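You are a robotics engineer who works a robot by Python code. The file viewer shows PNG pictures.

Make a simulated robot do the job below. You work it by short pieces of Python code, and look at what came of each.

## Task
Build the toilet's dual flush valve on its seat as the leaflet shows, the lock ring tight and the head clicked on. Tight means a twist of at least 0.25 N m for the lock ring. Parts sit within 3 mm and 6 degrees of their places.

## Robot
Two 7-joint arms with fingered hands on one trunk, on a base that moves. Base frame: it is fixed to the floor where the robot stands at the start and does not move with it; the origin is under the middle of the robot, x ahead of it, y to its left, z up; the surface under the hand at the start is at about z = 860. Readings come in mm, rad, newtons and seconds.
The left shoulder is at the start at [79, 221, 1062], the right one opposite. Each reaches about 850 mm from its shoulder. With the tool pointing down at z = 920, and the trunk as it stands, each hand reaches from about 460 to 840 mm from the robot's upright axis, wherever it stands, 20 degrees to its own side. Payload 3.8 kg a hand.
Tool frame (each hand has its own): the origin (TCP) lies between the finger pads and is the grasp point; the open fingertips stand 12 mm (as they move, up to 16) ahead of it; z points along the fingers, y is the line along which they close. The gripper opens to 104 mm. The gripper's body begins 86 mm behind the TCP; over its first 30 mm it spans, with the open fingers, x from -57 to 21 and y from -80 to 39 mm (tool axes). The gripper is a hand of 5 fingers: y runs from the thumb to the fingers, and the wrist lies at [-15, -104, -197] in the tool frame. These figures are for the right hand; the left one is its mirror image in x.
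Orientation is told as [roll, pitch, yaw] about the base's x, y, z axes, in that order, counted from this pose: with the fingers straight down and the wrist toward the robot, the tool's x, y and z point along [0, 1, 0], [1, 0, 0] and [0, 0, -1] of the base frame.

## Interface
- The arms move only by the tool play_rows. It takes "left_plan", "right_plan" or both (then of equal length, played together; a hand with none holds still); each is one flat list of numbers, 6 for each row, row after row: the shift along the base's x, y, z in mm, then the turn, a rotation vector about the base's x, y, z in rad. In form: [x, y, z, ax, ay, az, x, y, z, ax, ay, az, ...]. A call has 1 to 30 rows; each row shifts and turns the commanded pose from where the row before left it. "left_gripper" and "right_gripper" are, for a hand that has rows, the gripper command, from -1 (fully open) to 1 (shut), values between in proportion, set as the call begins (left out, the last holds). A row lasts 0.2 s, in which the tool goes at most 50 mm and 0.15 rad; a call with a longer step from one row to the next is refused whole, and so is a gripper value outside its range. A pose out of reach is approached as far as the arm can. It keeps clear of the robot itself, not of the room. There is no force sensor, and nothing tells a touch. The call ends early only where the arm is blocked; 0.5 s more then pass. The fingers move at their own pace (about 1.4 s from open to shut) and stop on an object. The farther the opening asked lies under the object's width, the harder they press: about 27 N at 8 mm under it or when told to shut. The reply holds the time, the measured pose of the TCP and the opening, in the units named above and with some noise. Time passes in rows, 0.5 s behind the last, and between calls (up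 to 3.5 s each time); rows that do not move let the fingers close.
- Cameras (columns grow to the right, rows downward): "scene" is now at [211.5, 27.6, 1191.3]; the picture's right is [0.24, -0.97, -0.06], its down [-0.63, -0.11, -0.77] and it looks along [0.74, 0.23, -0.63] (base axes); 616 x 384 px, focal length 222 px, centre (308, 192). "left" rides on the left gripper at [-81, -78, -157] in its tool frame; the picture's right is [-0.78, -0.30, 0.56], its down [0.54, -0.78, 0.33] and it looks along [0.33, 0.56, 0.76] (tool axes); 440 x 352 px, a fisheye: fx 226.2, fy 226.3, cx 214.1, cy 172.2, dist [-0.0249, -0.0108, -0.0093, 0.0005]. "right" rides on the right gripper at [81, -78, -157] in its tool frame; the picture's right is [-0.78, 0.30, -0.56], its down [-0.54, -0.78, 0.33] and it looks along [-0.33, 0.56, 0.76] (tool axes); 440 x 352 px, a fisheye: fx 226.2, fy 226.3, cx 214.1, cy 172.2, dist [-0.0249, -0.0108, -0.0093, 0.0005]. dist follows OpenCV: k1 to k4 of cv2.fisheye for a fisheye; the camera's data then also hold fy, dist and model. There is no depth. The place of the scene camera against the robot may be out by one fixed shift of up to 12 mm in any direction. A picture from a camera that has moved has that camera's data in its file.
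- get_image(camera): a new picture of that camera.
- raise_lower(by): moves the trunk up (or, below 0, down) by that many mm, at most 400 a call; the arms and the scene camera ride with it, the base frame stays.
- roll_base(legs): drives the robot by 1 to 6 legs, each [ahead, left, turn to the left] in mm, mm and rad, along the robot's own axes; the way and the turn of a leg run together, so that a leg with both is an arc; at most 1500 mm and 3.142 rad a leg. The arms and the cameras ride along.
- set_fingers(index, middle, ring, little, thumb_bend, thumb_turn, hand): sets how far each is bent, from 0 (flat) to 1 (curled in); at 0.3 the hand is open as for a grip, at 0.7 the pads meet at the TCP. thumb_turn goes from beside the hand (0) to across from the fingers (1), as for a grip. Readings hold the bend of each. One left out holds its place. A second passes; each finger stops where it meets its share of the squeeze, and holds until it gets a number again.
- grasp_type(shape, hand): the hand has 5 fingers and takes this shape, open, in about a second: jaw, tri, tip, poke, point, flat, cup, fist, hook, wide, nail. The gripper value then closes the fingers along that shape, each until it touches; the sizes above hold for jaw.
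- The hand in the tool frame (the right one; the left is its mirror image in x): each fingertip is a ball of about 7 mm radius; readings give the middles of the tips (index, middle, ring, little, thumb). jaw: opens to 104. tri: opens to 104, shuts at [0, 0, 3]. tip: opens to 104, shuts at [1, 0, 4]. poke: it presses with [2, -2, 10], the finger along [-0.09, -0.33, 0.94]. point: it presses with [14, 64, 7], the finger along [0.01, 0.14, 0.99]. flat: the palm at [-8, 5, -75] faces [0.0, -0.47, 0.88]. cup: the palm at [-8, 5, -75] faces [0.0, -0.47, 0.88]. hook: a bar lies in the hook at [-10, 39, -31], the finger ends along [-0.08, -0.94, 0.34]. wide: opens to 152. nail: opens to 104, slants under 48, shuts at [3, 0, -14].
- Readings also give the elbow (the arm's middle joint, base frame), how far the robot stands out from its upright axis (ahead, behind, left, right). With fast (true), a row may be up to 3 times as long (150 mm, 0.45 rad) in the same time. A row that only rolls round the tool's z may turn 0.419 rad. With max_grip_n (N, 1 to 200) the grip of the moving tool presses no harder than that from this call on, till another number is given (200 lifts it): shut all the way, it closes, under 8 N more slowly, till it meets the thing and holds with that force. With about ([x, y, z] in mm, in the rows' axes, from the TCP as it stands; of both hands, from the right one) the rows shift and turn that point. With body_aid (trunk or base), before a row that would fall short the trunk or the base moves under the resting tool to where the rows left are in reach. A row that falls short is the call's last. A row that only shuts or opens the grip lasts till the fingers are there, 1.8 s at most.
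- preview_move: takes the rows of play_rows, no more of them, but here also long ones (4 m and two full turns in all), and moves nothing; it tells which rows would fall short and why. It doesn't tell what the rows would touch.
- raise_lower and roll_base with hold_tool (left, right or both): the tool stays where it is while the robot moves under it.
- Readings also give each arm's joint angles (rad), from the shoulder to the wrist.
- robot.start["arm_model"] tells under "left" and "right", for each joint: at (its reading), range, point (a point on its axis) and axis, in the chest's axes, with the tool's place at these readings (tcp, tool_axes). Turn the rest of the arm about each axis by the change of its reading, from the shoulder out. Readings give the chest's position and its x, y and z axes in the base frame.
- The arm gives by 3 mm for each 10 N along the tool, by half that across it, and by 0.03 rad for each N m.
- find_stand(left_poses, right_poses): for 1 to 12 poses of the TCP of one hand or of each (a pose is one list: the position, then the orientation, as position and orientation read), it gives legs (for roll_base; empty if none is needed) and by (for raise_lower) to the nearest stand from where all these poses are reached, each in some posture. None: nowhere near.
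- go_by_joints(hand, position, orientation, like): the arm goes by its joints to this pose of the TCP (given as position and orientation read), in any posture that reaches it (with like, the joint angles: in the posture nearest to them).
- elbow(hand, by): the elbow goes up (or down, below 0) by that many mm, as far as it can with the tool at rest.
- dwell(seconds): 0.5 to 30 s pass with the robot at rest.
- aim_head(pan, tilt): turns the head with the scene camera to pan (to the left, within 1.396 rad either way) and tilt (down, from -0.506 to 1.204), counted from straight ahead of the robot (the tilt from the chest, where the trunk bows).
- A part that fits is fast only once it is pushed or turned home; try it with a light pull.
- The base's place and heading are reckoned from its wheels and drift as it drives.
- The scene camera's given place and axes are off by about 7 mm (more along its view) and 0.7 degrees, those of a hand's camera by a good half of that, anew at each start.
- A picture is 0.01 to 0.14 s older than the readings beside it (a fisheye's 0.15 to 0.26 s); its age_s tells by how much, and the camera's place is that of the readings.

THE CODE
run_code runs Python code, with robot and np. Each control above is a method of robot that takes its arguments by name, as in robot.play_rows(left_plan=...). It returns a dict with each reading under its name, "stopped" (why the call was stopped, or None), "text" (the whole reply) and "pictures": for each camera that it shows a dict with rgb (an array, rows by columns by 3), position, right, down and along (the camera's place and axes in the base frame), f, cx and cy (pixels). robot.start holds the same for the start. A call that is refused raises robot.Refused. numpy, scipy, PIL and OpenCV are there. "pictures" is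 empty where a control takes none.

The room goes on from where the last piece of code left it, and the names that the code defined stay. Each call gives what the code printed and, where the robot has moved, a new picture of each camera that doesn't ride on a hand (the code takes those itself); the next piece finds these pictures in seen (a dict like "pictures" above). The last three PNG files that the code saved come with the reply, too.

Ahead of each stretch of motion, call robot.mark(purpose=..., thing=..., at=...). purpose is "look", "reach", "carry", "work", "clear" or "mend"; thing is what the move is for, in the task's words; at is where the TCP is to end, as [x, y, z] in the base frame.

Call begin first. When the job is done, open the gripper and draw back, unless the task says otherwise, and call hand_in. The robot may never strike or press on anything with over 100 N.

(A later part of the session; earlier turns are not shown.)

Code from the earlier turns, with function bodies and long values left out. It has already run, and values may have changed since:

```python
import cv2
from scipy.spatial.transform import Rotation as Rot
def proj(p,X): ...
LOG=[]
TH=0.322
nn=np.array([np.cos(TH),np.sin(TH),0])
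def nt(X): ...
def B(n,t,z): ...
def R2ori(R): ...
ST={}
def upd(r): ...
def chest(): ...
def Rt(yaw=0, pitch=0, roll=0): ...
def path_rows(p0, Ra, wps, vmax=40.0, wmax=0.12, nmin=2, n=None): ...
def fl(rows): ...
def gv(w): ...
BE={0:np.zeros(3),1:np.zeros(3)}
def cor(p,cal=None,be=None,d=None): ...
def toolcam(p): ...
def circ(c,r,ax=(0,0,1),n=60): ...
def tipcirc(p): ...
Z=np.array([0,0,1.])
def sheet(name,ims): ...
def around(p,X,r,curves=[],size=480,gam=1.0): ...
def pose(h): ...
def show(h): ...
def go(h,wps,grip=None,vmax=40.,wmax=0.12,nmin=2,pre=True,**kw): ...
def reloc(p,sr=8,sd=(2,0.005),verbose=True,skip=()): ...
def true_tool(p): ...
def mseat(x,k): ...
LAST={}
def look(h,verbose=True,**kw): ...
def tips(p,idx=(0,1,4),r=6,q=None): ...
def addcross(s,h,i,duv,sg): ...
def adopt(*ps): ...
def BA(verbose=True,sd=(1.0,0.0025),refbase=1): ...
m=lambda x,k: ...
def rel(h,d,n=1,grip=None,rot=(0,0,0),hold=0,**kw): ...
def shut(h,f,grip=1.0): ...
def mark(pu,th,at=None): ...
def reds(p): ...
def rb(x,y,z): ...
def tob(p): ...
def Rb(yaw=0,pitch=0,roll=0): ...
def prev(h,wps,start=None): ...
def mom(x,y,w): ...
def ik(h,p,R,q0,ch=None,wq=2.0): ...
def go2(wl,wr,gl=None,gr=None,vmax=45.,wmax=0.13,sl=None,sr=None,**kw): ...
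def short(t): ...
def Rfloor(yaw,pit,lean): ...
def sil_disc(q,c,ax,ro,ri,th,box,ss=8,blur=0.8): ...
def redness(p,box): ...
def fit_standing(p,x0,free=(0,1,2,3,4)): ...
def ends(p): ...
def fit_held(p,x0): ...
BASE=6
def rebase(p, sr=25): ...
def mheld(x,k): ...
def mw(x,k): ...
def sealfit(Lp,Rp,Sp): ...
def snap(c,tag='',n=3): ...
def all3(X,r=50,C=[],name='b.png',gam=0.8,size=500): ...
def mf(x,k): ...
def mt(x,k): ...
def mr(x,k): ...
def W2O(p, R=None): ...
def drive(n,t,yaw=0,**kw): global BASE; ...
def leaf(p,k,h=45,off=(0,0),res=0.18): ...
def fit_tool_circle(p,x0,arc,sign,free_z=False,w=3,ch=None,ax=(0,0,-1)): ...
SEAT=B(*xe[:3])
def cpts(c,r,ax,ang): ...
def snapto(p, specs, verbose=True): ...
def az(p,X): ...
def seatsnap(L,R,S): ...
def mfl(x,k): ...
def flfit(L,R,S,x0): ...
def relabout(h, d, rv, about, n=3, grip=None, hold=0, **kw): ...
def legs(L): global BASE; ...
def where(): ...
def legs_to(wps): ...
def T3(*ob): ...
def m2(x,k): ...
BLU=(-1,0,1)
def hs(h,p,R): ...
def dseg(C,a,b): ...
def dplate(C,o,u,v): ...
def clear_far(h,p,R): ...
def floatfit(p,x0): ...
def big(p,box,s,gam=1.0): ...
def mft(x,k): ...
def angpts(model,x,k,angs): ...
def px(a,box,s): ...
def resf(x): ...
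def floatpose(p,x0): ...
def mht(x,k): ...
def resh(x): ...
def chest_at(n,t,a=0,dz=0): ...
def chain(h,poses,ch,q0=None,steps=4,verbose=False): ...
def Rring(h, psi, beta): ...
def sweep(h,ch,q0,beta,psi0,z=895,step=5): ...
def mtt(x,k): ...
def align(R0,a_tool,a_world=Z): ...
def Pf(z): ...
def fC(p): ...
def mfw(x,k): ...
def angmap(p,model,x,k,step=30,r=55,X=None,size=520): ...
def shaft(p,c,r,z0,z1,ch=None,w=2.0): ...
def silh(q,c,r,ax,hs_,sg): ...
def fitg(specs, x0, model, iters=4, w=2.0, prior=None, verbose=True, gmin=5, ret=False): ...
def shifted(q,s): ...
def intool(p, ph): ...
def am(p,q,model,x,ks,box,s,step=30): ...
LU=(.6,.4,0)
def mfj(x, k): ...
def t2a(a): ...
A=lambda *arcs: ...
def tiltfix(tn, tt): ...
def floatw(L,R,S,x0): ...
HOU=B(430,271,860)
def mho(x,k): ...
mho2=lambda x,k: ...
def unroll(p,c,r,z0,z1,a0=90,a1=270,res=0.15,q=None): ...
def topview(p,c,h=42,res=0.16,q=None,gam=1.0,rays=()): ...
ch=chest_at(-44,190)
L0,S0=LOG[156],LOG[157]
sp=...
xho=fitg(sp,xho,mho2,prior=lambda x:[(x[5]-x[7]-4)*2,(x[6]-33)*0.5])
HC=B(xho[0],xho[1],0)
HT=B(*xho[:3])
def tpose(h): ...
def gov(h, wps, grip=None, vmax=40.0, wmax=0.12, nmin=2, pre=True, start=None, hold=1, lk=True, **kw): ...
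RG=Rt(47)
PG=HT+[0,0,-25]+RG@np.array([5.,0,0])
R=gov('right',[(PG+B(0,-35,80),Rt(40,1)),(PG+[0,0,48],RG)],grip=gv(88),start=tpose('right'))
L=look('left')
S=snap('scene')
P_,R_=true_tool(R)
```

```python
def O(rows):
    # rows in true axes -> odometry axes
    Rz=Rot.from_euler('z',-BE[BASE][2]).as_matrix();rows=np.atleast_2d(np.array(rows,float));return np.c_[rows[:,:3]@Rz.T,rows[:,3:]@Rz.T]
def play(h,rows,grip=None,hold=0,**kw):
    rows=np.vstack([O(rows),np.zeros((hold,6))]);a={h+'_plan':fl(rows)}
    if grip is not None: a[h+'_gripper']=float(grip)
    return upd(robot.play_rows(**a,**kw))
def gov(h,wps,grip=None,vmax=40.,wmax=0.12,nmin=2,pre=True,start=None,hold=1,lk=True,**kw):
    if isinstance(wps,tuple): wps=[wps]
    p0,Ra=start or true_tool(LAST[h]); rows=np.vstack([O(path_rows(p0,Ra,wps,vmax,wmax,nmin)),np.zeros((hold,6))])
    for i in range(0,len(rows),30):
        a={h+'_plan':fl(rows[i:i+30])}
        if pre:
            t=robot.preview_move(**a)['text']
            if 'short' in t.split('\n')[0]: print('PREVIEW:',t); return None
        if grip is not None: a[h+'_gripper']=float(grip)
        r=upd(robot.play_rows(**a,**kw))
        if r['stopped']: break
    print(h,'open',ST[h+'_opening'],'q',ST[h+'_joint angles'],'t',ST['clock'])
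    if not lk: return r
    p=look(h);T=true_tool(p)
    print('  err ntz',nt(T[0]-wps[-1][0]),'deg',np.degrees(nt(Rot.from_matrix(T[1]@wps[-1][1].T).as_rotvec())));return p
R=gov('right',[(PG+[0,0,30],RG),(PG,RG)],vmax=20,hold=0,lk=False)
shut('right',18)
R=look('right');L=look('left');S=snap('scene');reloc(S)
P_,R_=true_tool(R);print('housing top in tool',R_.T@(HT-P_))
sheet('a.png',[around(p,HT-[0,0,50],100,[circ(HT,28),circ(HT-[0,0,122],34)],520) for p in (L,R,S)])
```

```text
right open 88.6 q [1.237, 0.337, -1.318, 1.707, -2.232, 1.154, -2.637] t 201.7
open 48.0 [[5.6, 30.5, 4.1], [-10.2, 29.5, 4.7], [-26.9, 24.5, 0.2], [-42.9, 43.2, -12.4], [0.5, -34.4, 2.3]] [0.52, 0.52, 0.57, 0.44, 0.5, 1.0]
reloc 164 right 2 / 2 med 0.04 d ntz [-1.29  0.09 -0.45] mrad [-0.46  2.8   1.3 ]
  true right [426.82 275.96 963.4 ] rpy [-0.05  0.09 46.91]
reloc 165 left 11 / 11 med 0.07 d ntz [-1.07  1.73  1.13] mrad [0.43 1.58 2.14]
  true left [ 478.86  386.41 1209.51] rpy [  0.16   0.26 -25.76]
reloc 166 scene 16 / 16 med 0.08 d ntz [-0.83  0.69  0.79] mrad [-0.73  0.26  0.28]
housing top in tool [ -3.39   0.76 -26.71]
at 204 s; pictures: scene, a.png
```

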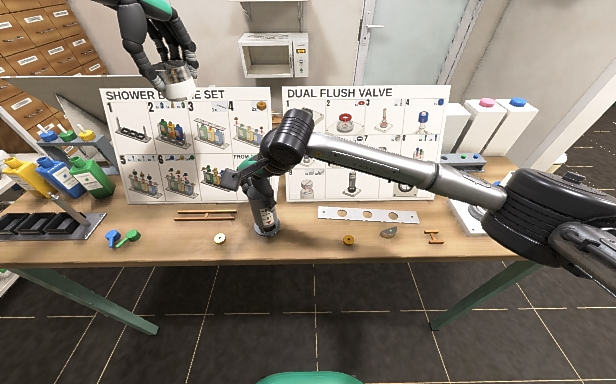

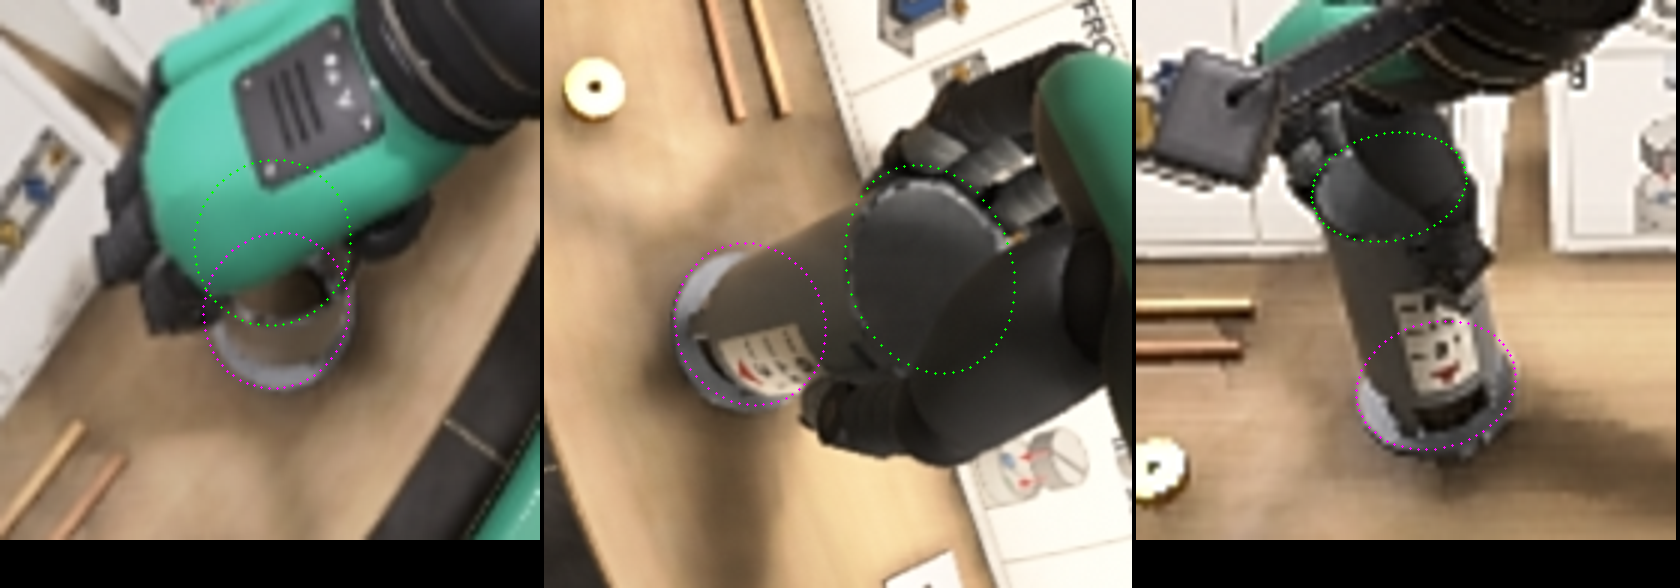

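```python
mark('carry','housing',B(437,-283,1003))
P_,R_=true_tool(R)
R=gov('right',[(P_+[0,0,35],RG),(B(432,200,1085),Rt(36)),(B(436,70,1148),Rt(20))])
L=look('left');S=snap('scene');reloc(S)
print(ST['right_fingertips'])
P_,R_=true_tool(R);Hc=P_+R_@np.array([-4,-2,-26.7])
C=[circ(Hc,28),circ(Hc-[0,0,122],34),circ(Hc-[0,0,130],26)]
sheet('a.png',[around(p,Hc-[0,0,70],100,C,520) for p in (L,R,S)])
```

```text
right open 45.9 q [1.429, 0.789, -0.967, 2.0, -1.97, 1.574, -2.436] t 206.3
reloc 167 right 8 / 9 med 0.2 d ntz [-1.1   0.56 -1.67] mrad [ 1.11  1.23 -1.92]
  true right [ 435.57   72.12 1149.59] rpy [-0.12  0.15 19.98]
  err ntz [-0.43  2.12  1.59] deg [-0.17  0.1  -0.02]
reloc 168 left 11 / 11 med 0.13 d ntz [-1.02  1.26 -0.13] mrad [-0.8   1.46  2.67]
  true left [ 479.07  385.87 1207.97] rpy [  0.09   0.25 -25.72]
reloc 169 scene 19 / 20 med 0.07 d ntz [-0.05  1.07  0.68] mrad [-1.24  0.81 -0.49]
[[5.6, 30.5, 4.1], [-10.2, 29.5, 4.7], [-28.4, 22.3, 0.3], [-43.4, 31.6, -11.9], [0.4, -34.2, 2.8]]
at 206 s; pictures: scene, a.png
```

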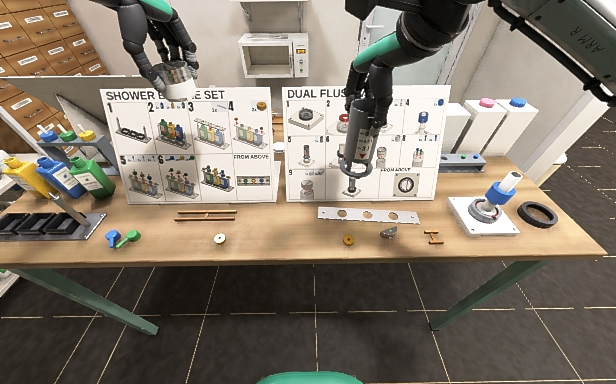

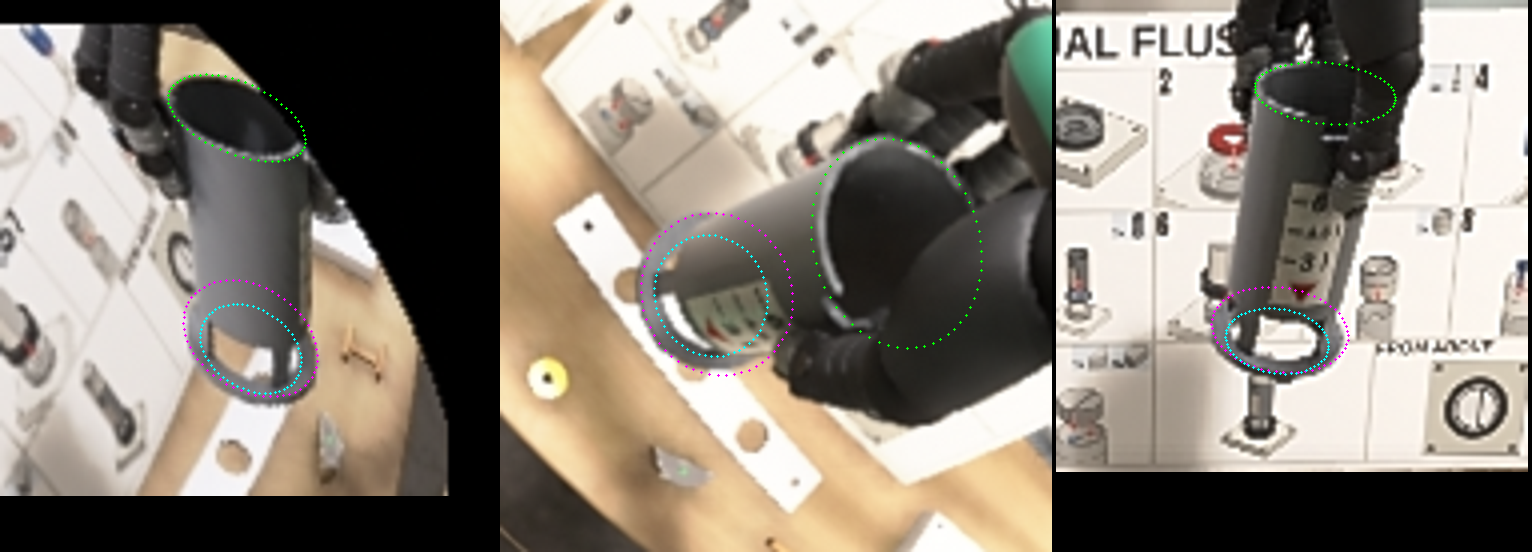

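```python
qf=np.array(ST['right_joint angles'])
for st in [(-60,-175),(-90,-175),(-110,-175),(-90,-230),(-120,-230)]:
  for dz in (-120,-170,-230):
    ch=chest_at(*st,dz=dz);r=sweep('right',ch,qf,45,70)
    o=chain('left',[(B(440,-288,1100),Rt(-73)),(B(440,-288,1060),Rt(-73))],ch)
    print(st,dz,r and [x[:2] for x in r],[x[:3] for x in o])
```

```text
(-60, -175) -120 [(120, 7), (-65, 6)] [(np.float64(0.0), np.float64(0.57), 2), (np.float64(0.0), np.float64(0.61), 2)]
(-60, -175) -170 [(125, 7), (-65, 6)] [(np.float64(0.0), np.float64(0.5), 2), (np.float64(0.0), np.float64(0.56), 2)]
(-60, -175) -230 [(130, 7), (-60, 6)] [(np.float64(0.0), np.float64(0.39), 2), (np.float64(0.0), np.float64(0.47), 2)]
(-90, -175) -120 [(115, 7), (-60, 6)] [(np.float64(0.0), np.float64(0.49), 2), (np.float64(0.0), np.float64(0.54), 2)]
(-90, -175) -170 [(120, 7), (-60, 6)] [(np.float64(0.0), np.float64(0.42), 2), (np.float64(0.0), np.float64(0.48), 2)]
(-90, -175) -230 [(125, 7), (-55, 6)] [(np.float64(0.1), np.float64(0.25), 2), (np.float64(0.0), np.float64(0.37), 2)]
(-110, -175) -120 [(115, 7), (-55, 6)] [(np.float64(0.0), np.float64(0.43), 2), (np.float64(0.0), np.float64(0.48), 2)]
(-110, -175) -170 [(120, 7), (-55, 6)] [(np.float64(0.1), np.float64(0.33), 2), (np.float64(0.0), np.float64(0.41), 2)]
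(-110, -175) -230 [(125, 7), (-50, 6)] [(np.float64(7.7), np.float64(0.12), 2), (np.float64(3.9), np.float64(0.27), 2)]
(-90, -230) -120 [(120, 7), (-50, 6)] [(np.float64(0.0), np.float64(0.63), 6), (np.float64(0.0), np.float64(0.69), 6)]
(-90, -230) -170 [(125, 7), (-50, 6)] [(np.float64(0.0), np.float64(0.54), 6), (np.float64(0.0), np.float64(0.61), 6)]
(-90, -230) -230 [(130, 7), (-45, 6)] [(np.float64(0.0), np.float64(0.44), 6), (np.float64(0.0), np.float64(0.51), 6)]
(-120, -230) -120 [(115, 7), (-45, 6)] [(np.float64(0.0), np.float64(0.57), 2), (np.float64(0.0), np.float64(0.62), 2)]
(-120, -230) -170 [(120, 7), (-45, 6)] [(np.float64(0.0), np.float64(0.48), 2), (np.float64(0.0), np.float64(0.55), 2)]
(-120, -230) -230 [(125, 7), (-40, 6)] [(np.float64(0.5), np.float64(0.24), 4), (np.float64(0.0), np.float64(0.44), 2)]
at 206 s; pictures: none, as the robot has not moved
```

```python
drive(-85,-175,0)
S=snap('scene');rebase(S,25);reloc(S);where()
L=look('left');R=look('right')
P_,R_=tpose('right');print(nt(P_))
sheet('b.png',[cv2.resize(L['rgb'],None,fx=2,fy=2,interpolation=cv2.INTER_CUBIC),cv2.resize(R['rgb'],None,fx=2,fy=2,interpolation=cv2.INTER_CUBIC)])
# the housing in the tool frame, from the pictures at rest before the drive
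La,Ra,Sa=LOG[168],LOG[167],LOG[169]
def mhw(x,k):
    # x: flange-top centre, lean n, lean t
    ax=B(x[3],x[4],1);ax/=np.linalg.norm(ax);c=B(*x[:3])
    h,r={'to':(x[5],28),'ti':(x[5],25),'ft':(0,x[6]),'fb':(-x[7],x[6]),'wall':(0,28),'fi':(0,25)}[k];return c+ax*h,r,ax
P_,R_=true_tool(Ra);xa0=np.r_[nt(P_+R_@np.array([-4.5,-1,95.3])),0,0,122,34,4]
sheet('a.png',[angmap(p,mhw,xa0,['ft','to'],X=B(*xa0[:3])+[0,0,55],r=95,size=540) for p in (La,Ra,Sa)])
```

```text
base [ -83.47 -177.53] 1.0649909652243748
base 16 [-26.67  -4.35] 31.02650866918953 22 0.06137307717435192
reloc 170 scene 22 / 22 med 0.09 d ntz [-0.1   0.51  0.73] mrad [-0.65  0.69 -0.59]
base [ -84.01 -176.86] 1.09
reloc 171 left 21 / 21 med 0.1 d ntz [-1.23 -2.25  0.35] mrad [ 1.55 -0.84 -2.75]
  true left [ 432.83   40.89 1208.3 ] rpy [  0.16   0.2  -24.39]
reloc 172 right 21 / 21 med 0.11 d ntz [-1.28 -4.78  0.82] mrad [ 4.16  0.04 -4.03]
  true right [ 396.81 -274.94 1150.75] rpy [-0.06  0.19 21.47]
[ 398.16 -270.39 1150.15]
at 209 s; pictures: scene, b.png, a.png
```

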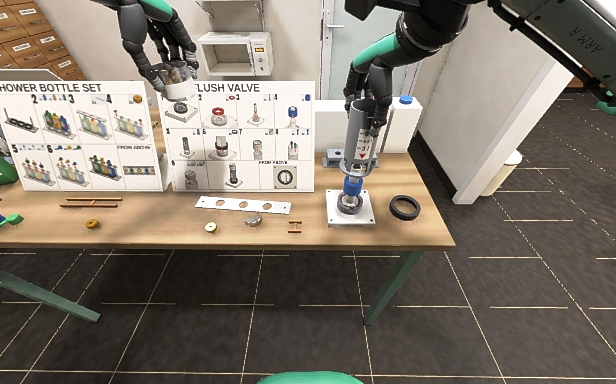

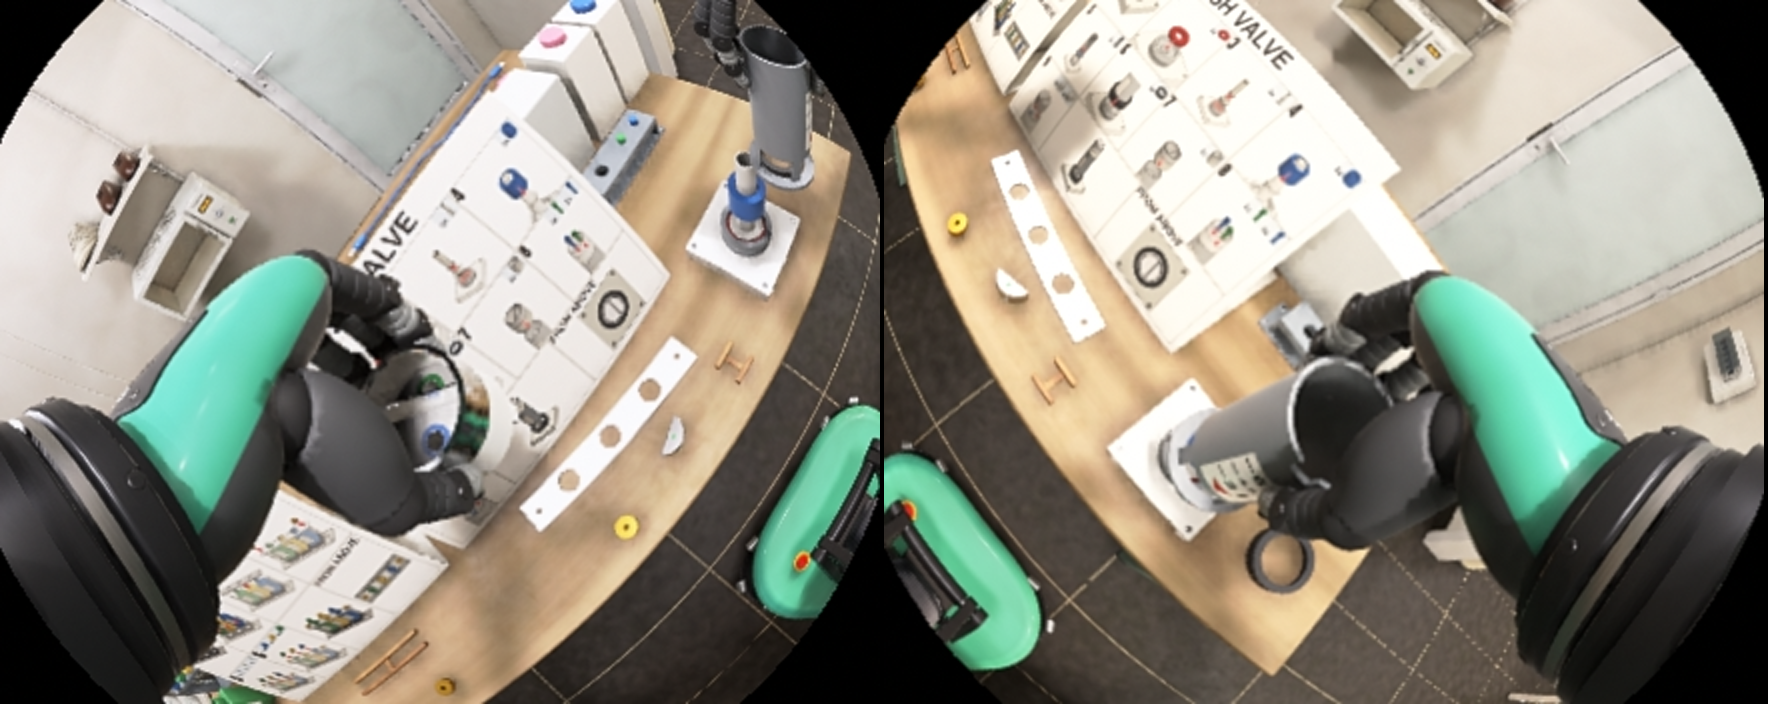

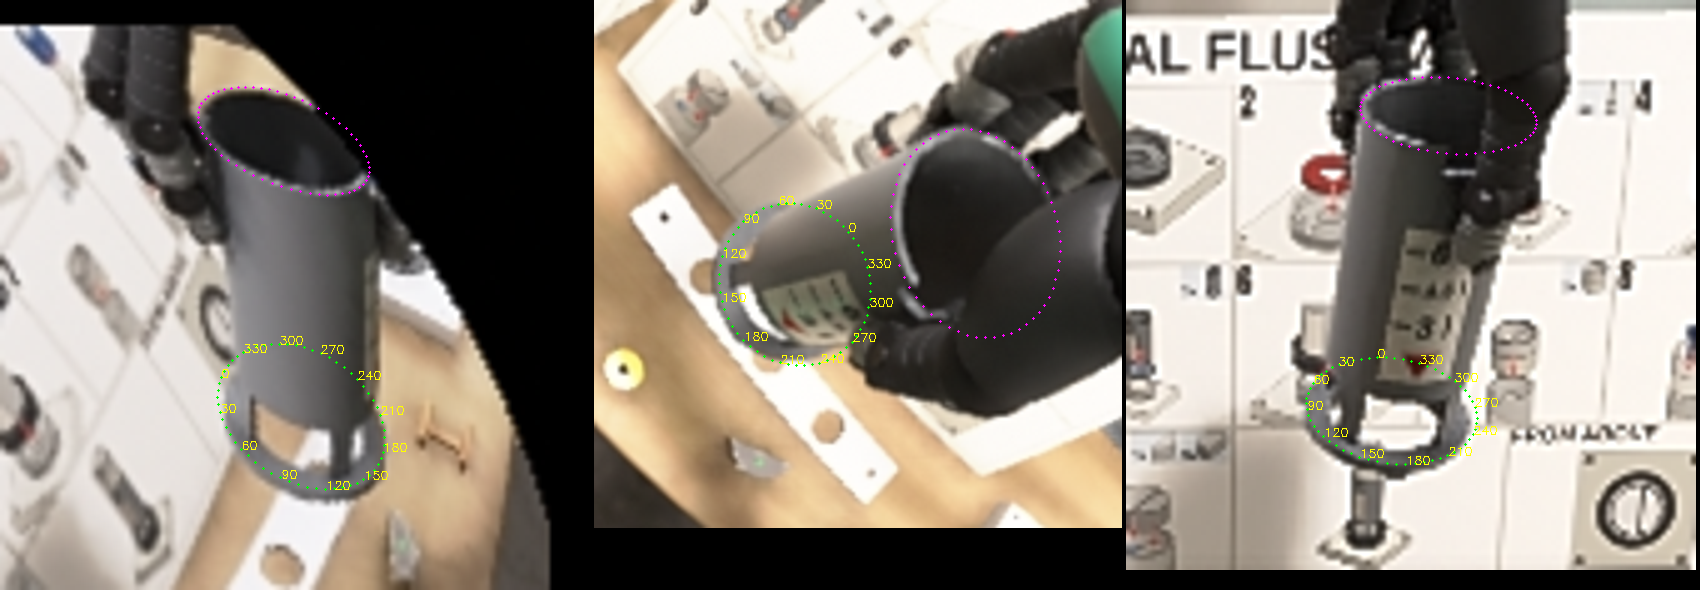

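```python
sp=[(La,'ti',dict(arc=(30,170),sign=1)),(La,'to',dict(arc=(310,350),sign=1)),(La,'wall',dict(side=(-1,25,85),sign=1,step=4)),(La,'wall',dict(side=(1,25,85),sign=1,step=4,ch=(1,0,0))),(La,'fb',dict(arc=(40,170),ch=BLU,sign=-1)),
    (Ra,'ti',dict(arc=(40,165),sign=1)),(Ra,'wall',dict(side=(-1,25,85),sign=1,step=4)),(Ra,'ft',dict(arc=(70,210),sign=1,ch=(1,0,0))),
    (Sa,'wall',dict(side=(-1,25,95),sign=1,step=4)),(Sa,'wall',dict(side=(1,15,70),sign=1,step=4)),(Sa,'fb',dict(arc=[(100,140),(205,260)],sign=1)),(Sa,'ti',dict(arc=(80,150),sign=1))]
xa=fitg(sp,xa0,mhw,prior=lambda x:[(x[5]-122)*1,(x[6]-34)*1,(x[7]-4)*1])
P_,R_=true_tool(Ra);c,_,ax=mhw(xa,'ft');cH=R_.T@(c-P_);axH=R_.T@ax;print(cH,axH,np.degrees(xa[3:5]))
sheet('a.png',[angmap(p,mhw,xa,['ft','to','fb'],step=360,X=B(*xa0[:3])+[0,0,55],r=95,size=540) for p in (La,Ra,Sa)])
def unroll2(p,c,ax,r,h0,h1,a0=120,a1=240,res=0.15,q=None):
    q=q or cor(p);ax=np.array(ax)/np.linalg.norm(ax);u1=nn-ax*(ax@nn);u1/=np.linalg.norm(u1);u2=np.cross(ax,u1)
    a=np.radians(np.arange(a0,a1,np.degrees(res/r)));z=np.arange(h1,h0,-res);A_,Z_=np.meshgrid(a,z)
    P=np.array(c)+r*(np.cos(A_)[...,None]*u1+np.sin(A_)[...,None]*u2)+Z_[...,None]*ax
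    uv=proj(q,P.reshape(-1,3)).astype(np.float32);im=np.clip(cv2.remap(p['f32'].astype(np.float32),uv[:,0].reshape(A_.shape),uv[:,1].reshape(A_.shape),cv2.INTER_CUBIC),0,255).astype(np.uint8)
    for d in range(int(np.ceil(a0/10))*10,int(a1),10):
        u=int(np.radians(d-a0)*r/res);cv2.line(im,(u,0),(u,8),(255,0,255),1)
        if d%30==0: cv2.putText(im,str(d),(u-12,22),0,0.45,(255,0,255),1)
        if d==180:
            im[::6,u]=(0,255,0)
    return im
sheet('b.png',[unroll2(Sa,c,ax,28,-25,130,res=0.2),unroll2(Ra,c,ax,28,-25,130,res=0.2),unroll2(Sa,c,ax,33,-25,30,res=0.1)])
```

```text
fit [ 433.45   69.68 1053.72    0.02   -0.02  122.55   33.31    3.29] l:ti(28,-0.14,0.14) l:to(8,+0.20,0.20) l:wall|(12,+0.38,0.51) l:wall|(15,-0.01,0.13) l:fb(17,-0.13,0.24) r:ti(23,-0.01,0.13) r:wall|(12,+0.50,0.50) r:ft(25,-0.09,0.39) s:wall|(18,+0.63,0.63) s:wall|(14,+0.24,0.24) s:fb(19,+0.12,0.12) s:ti(14,+0.49,0.49)
[-1.37 -2.57 95.88] [-0.02  0.01 -1.  ] [ 1.19 -0.9 ]
at 209 s; pictures: a.png, b.png
```

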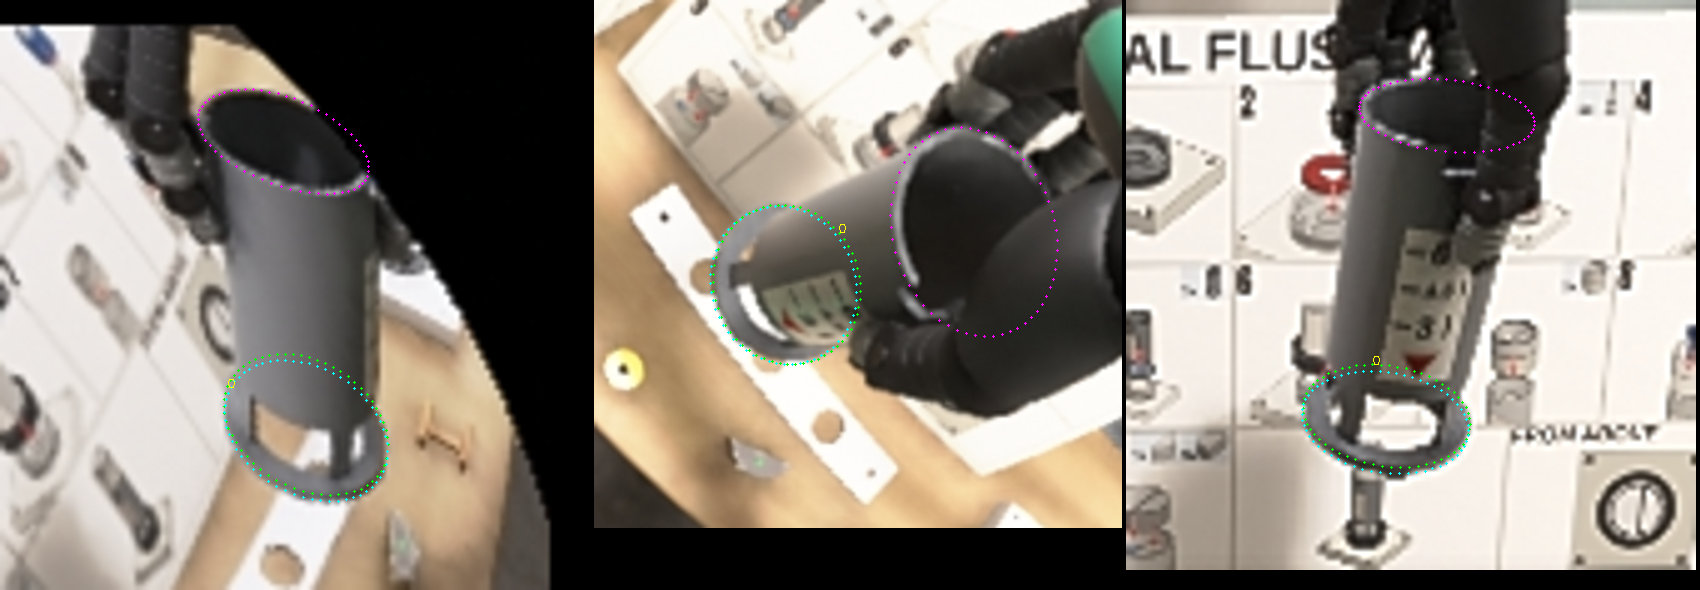

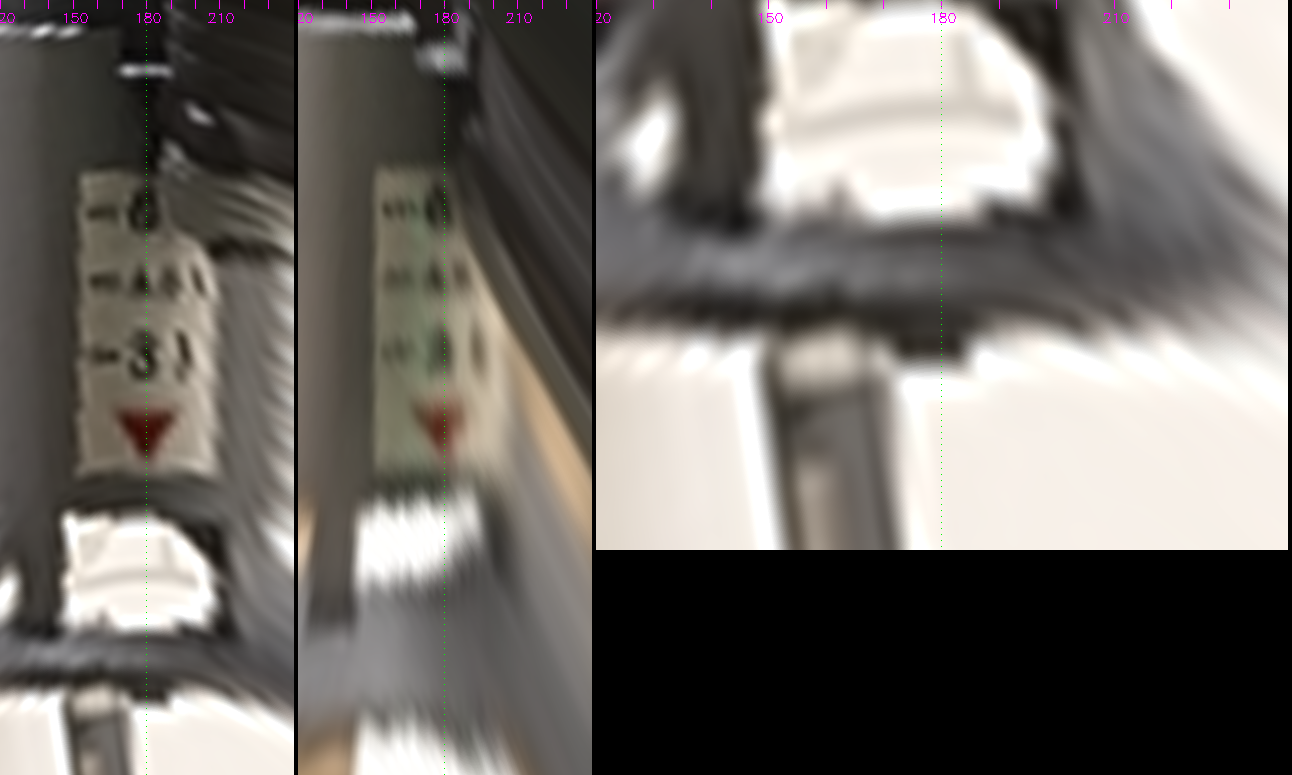

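```python
RH=align(true_tool(Ra)[1],axH);RH=Rot.from_euler('z',np.radians(0.5)).as_matrix()@RH;print(np.degrees(R2ori(RH)-[0,0,TH]))
SC=np.array([440.3,-287.6])
def Ph(z,c=SC): return B(c[0],c[1],z)-RH@cH   # z: flange top
P0,R0_=tpose('right');P0=P0+B(-1,0,0)
R=gov('right',[(Ph(1046)+B(-4,1,0),RH),(Ph(1025),RH),(Ph(988,(439.8,-287.2)),RH)],start=(P0,R0_),vmax=25)
L=look('left');S=snap('scene');reloc(S)
P_,R_=true_tool(R);xb0=np.r_[nt(P_+R_@cH),nt(R_@axH)[:2],xa[5:]]
sheet('a.png',[angmap(p,mhw,xb0,['ft','to'],X=B(*xb0[:3])+[0,0,20],r=115,size=560) for p in (L,R,S)])
```

```text
[-1.37 -0.66 20.49]
right open 45.8 q [1.325, 0.805, -1.047, 1.923, -2.105, 1.408, -2.489] t 210.7
reloc 173 right 22 / 23 med 0.09 d ntz [-1.09 -0.33  1.49] mrad [ 1.8  -0.4   0.26]
  true right [ 439.17 -284.55 1086.39] rpy [-1.04 -0.94 20.47]
  err ntz [-0.73 -1.3   2.55] deg [ 0.41 -0.15 -0.01]
reloc 174 left 22 / 22 med 0.08 d ntz [-0.46  1.43 -1.88] mrad [-1.48  0.83  0.17]
  true left [ 433.16   41.87 1208.  ] rpy [  0.1    0.2  -24.35]
reloc 175 scene 22 / 22 med 0.06 d ntz [-0.1   0.79  0.23] mrad [-1.18  0.08 -0.75]
at 211 s; pictures: scene, a.png
```

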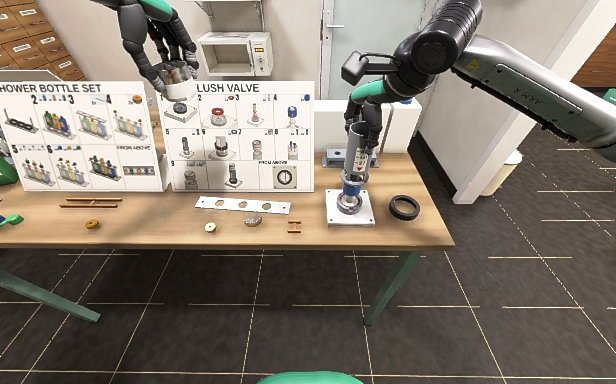

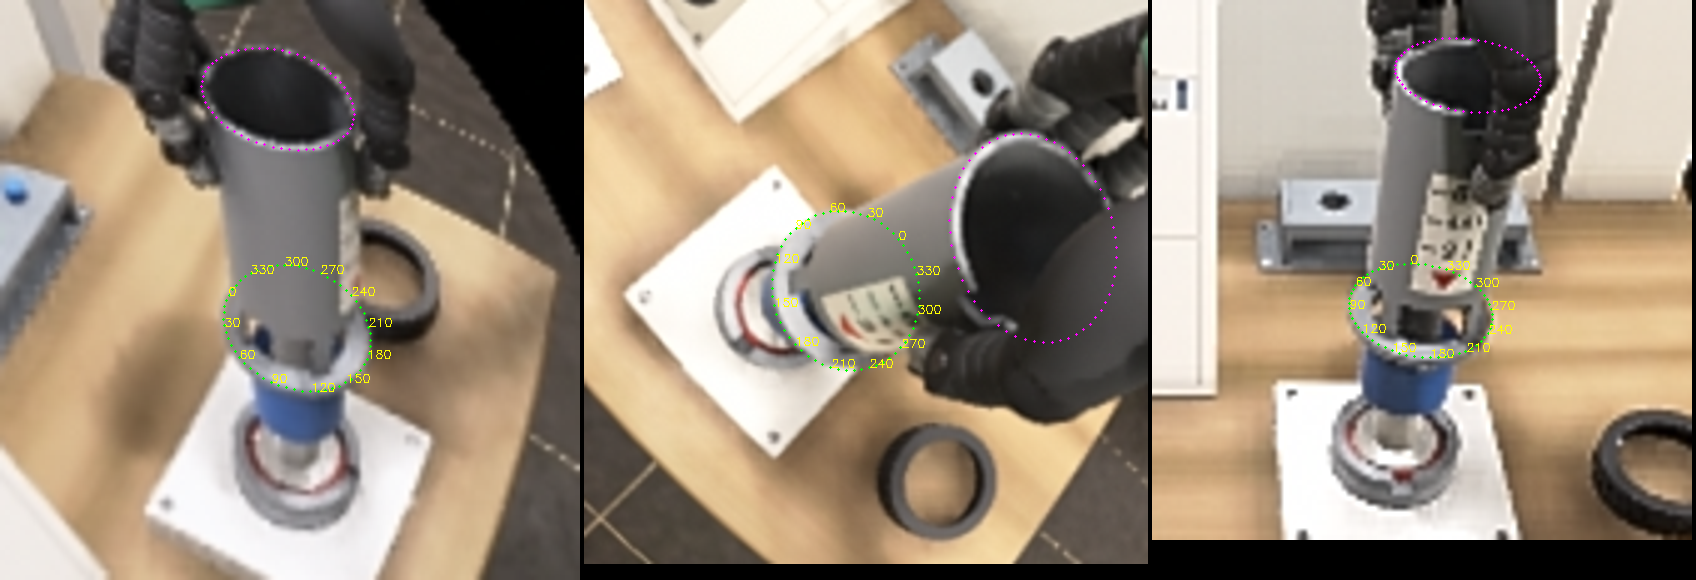

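```python
def housew(L,R,S,x0,flange=True):
    sp=[(L,'ti',dict(arc=(0,200),sign=1)),(L,'wall',dict(side=(-1,25,85),sign=1,step=4,ch=(1,0,0))),(L,'wall',dict(side=(1,60,85),sign=1,step=4,ch=(1,0,0))),
    (R,'ti',dict(arc=(30,165),sign=1)),(R,'wall',dict(side=(-1,25,85),sign=1,step=4,ch=(1,0,0))),
    (S,'wall',dict(side=(-1,45,105),sign=1,step=4)),(S,'ti',dict(arc=(60,150),sign=1)),(S,'wall',dict(side=(1,15,60),sign=1,step=4,ch=(1,0,0)))]
    if flange: sp+=[(L,'ft',dict(arc=[(5,60),(160,185)],ch=BLU,sign=-1)),(R,'ft',dict(arc=[(65,100),(215,245)],sign=0)),(S,'ft',dict(arc=[(80,120),(230,280)],sign=-1,ch=BLU))]
    return fitg(sp,x0,mhw,w=1.5,prior=lambda x:[(x[5]-122.5)*3,(x[6]-33.3)*2,(x[7]-3.3)*2])
xb=housew(L,R,S,xb0);print(xb0[:5],'offset',xb[:2]-SC,np.degrees(xb[3:5]))
for p in (L,S): shaft(p,B(439.1,-286.6,0),22.3,942,958,ch=BLU)
```

```text
fit [ 440.11 -288.3   987.6    -0.     -0.    124.8    33.39    3.3 ] l:ti(38,+0.00,0.12) l:wall|(15,+0.25,0.25) l:wall|(5,-0.24,0.24) r:ti(23,-0.08,0.14) r:wall|(10,+0.88,0.88) s:wall|(15,+0.38,0.38) s:ti(18,-0.26,0.38) s:wall|(8,+0.68,0.68) l:ft(16,-0.26,0.26) r:ft(13,+0.12,0.26) s:ft(18,+0.12,0.14)
[ 439.32 -287.82  990.52   -0.     -0.01] offset [-0.19 -0.7 ] [-0.25 -0.23]
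left shaft offset 0.0 along [-0.93 -0.36  0.  ] dr 0.15
scene shaft offset -0.08 along [-0.26 -0.97  0.  ] dr -0.08
at 211 s; pictures: none, as the robot has not moved
```

```python
rows=[np.r_[B(-0.4,1.1,-5),0,0,0]]+[np.r_[0,0,-z,0,0,0] for z in (8,9,12,14)]+[np.r_[B(0.4,-0.4,-13),0,0,0],np.r_[0,0,-9,0,0,0],np.r_[0,0,-5,0,0,0]]
play('right',rows,hold=1)
R=look('right');L=look('left');S=snap('scene');reloc(S);print(ST['right_opening'])
P_,R_=true_tool(R);xb0=np.r_[nt(P_+R_@cH),nt(R_@axH)[:2],xa[5:]]
xb=housew(L,R,S,xb0,False);print(xb0[:5],'offset',xb[:2]-SC,np.degrees(xb[3:5]))
sheet('a.png',[angmap(p,mhw,xb,['ft','to'],X=B(*xb0[:3])+[0,0,50],r=105,size=560) for p in (L,R,S)])
sheet('b.png',[around(p,SEAT,50,[circ(SEAT,33.1),circ(*mhw(xb,'fb'))],560) for p in (L,R,S)])
```

```text
reloc 176 right 20 / 20 med 0.11 d ntz [-1.62  0.1   4.42] mrad [ 3.43 -0.06 -0.14]
  true right [ 439.58 -284.23 1012.15] rpy [-1.03 -0.83 20.43]
reloc 177 left 21 / 22 med 0.08 d ntz [-0.62  1.36 -1.81] mrad [-1.34  0.65  0.31]
  true left [ 433.01   41.84 1208.09] rpy [  0.12   0.19 -24.35]
reloc 178 scene 20 / 20 med 0.06 d ntz [-0.43  0.52 -0.03] mrad [-0.94 -0.46 -0.45]
45.4
 fit [ 440.61 -290.12  917.05   -0.01    0.02  122.5    33.3     3.3 ] l:ti(35,+0.01,0.13) l:wall|(14,+0.14,0.14) l:wall|(1,+0.24,0.24) r:ti(26,-0.00,0.12) r:wall|(11,+0.03,0.34) s:wall|(12,+0.51,0.51) s:ti(18,-0.37,0.50) s:wall|(10,+0.48,0.48)
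[ 439.56 -287.54  916.29   -0.     -0.01] offset [ 0.31 -2.52] [-0.68  1.2 ]
at 213 s; pictures: scene, a.png, b.png
```

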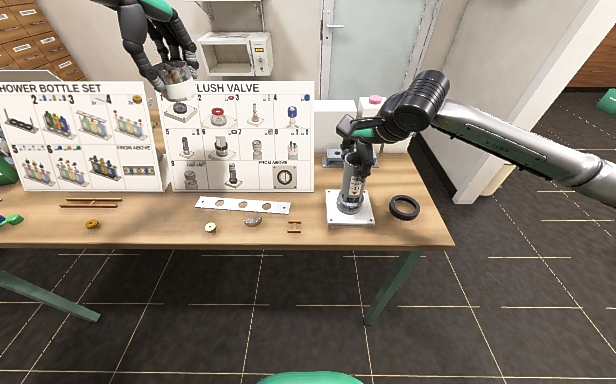

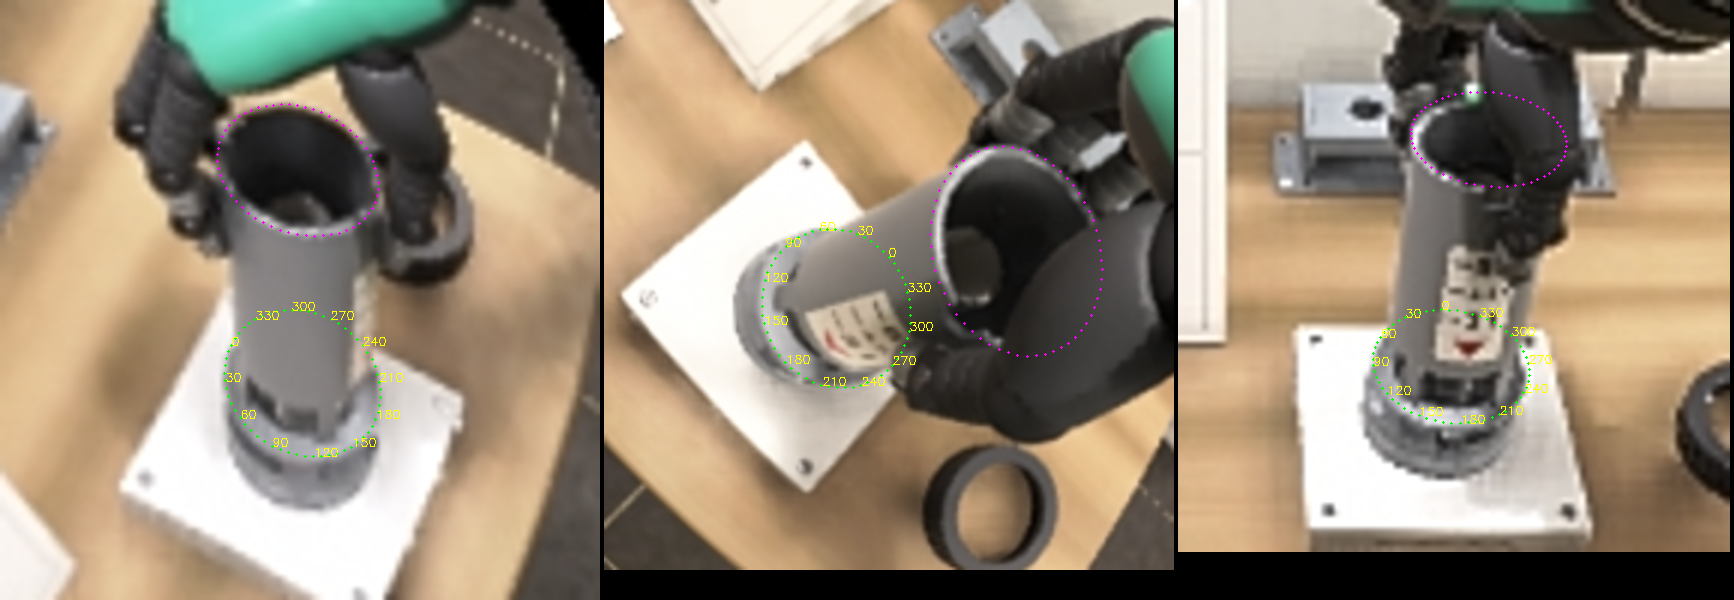

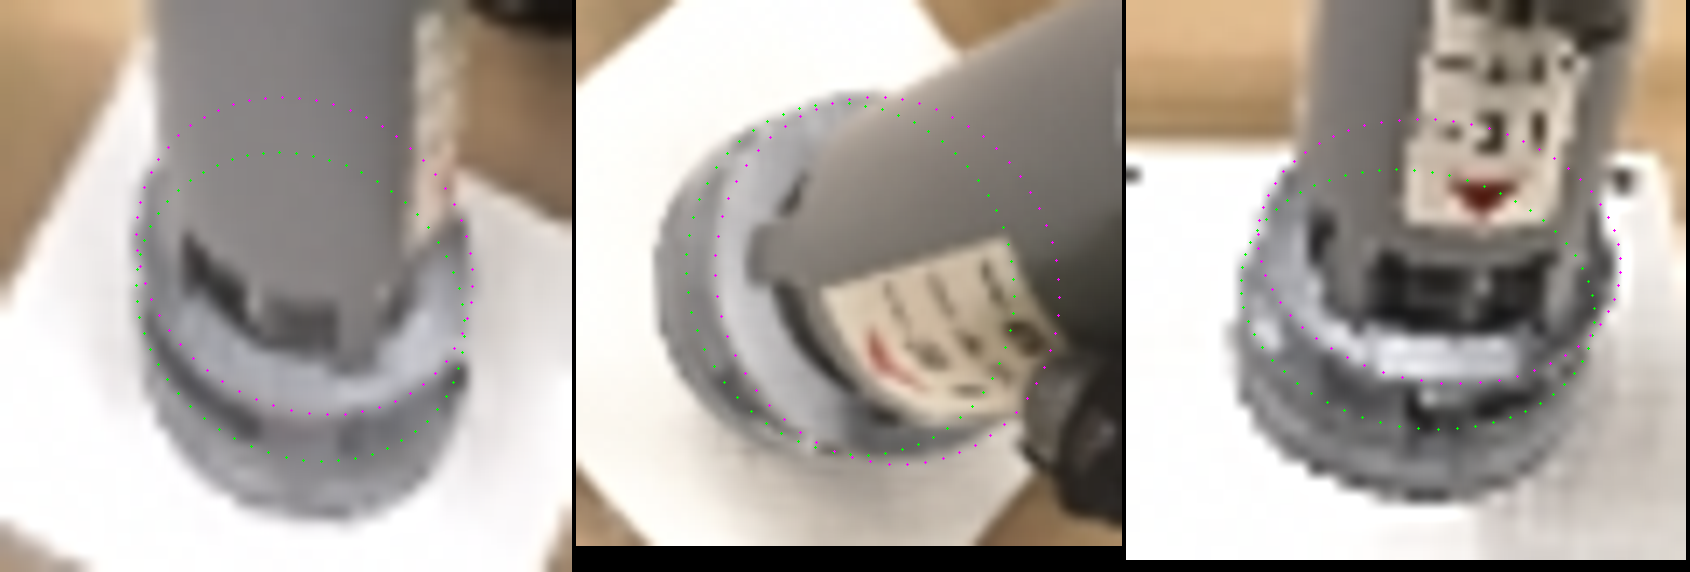

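```python
def mhs(x,k):
    if k=='sb': return B(x[8],x[9],x[10]),33.1,Z
    if k=='st': return B(x[8],x[9],900.5),33.1,Z
    return mhw(x,k)
sp=[(L,'ti',dict(arc=(0,200),sign=1)),(L,'wall',dict(side=(-1,25,85),sign=1,step=4,ch=(1,0,0))),(R,'ti',dict(arc=(30,165),sign=1)),(R,'wall',dict(side=(-1,25,85),sign=1,step=4,ch=(1,0,0))),
    (S,'wall',dict(side=(-1,45,105),sign=1,step=4)),(S,'ti',dict(arc=(60,150),sign=1)),(S,'wall',dict(side=(1,15,60),sign=1,step=4,ch=(1,0,0))),
    (L,'ft',dict(arc=[(50,175)],sign=-1)),(L,'ft',dict(arc=[(0,30),(195,225)],sign=1)),(R,'ft',dict(arc=[(85,185)],sign=-1)),(R,'ft',dict(arc=[(50,70),(220,240)],sign=1)),(S,'ft',dict(arc=[(100,200)],sign=-1)),(S,'ft',dict(arc=[(60,85),(255,290)],sign=1)),
    (L,'sb',dict(arc=(30,190),sign=1)),(R,'sb',dict(arc=(70,200),sign=1)),(S,'sb',dict(arc=(95,240),sign=1))]
xs=fitg(sp,np.r_[440,-287.8,915,0,0,122.5,33.3,3.3,440.5,-287.8,880],mhs,w=1.5,prior=lambda x:[(x[5]-123.5)*1,(x[6]-33.3)*2,(x[7]-3.3)*2])
print('offset',xs[:2]-xs[8:10],'lean',np.degrees(xs[3:5]))
c,_,ax=mhw(xs,'ft')
sheet('a.png',[unroll2(S,c,ax,28.3,-35,60,res=0.14),unroll2(R,c,ax,28.3,-35,60,res=0.14),unroll2(S,SEAT,Z,33.1,-25,30,res=0.12)])
sheet('b.png',[around(p,SEAT,50,[circ(*mhs(xs,'sb')),circ(*mhw(xs,'ft'))],560) for p in (L,R,S)])
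```

```text
fit [ 440.88 -289.34  913.9    -0.01    0.01  125.33   33.35    3.3   439.84 -287.47  879.9 ] l:ti(35,+0.12,0.25) l:wall|(15,+0.25,0.25) r:ti(26,-0.02,0.13) r:wall|(9,+0.25,0.50) s:wall|(12,+0.69,0.69) s:ti(18,-0.37,0.50) s:wall|(11,+0.25,0.25) l:ft(25,-0.13,0.25) l:ft(12,-0.13,0.14) r:ft(18,+0.00,0.26) r:ft(8,+0.11,0.36) s:ft(20,+0.00,0.25) s:ft(12,+0.36,0.36) l:sb(32,+0.00,0.12) r:sb(26,-0.05,0.12) s:sb(29,+0.00,0.13)
offset [ 1.04 -1.87] lean [-0.74  0.78]
at 213 s; pictures: a.png, b.png
```

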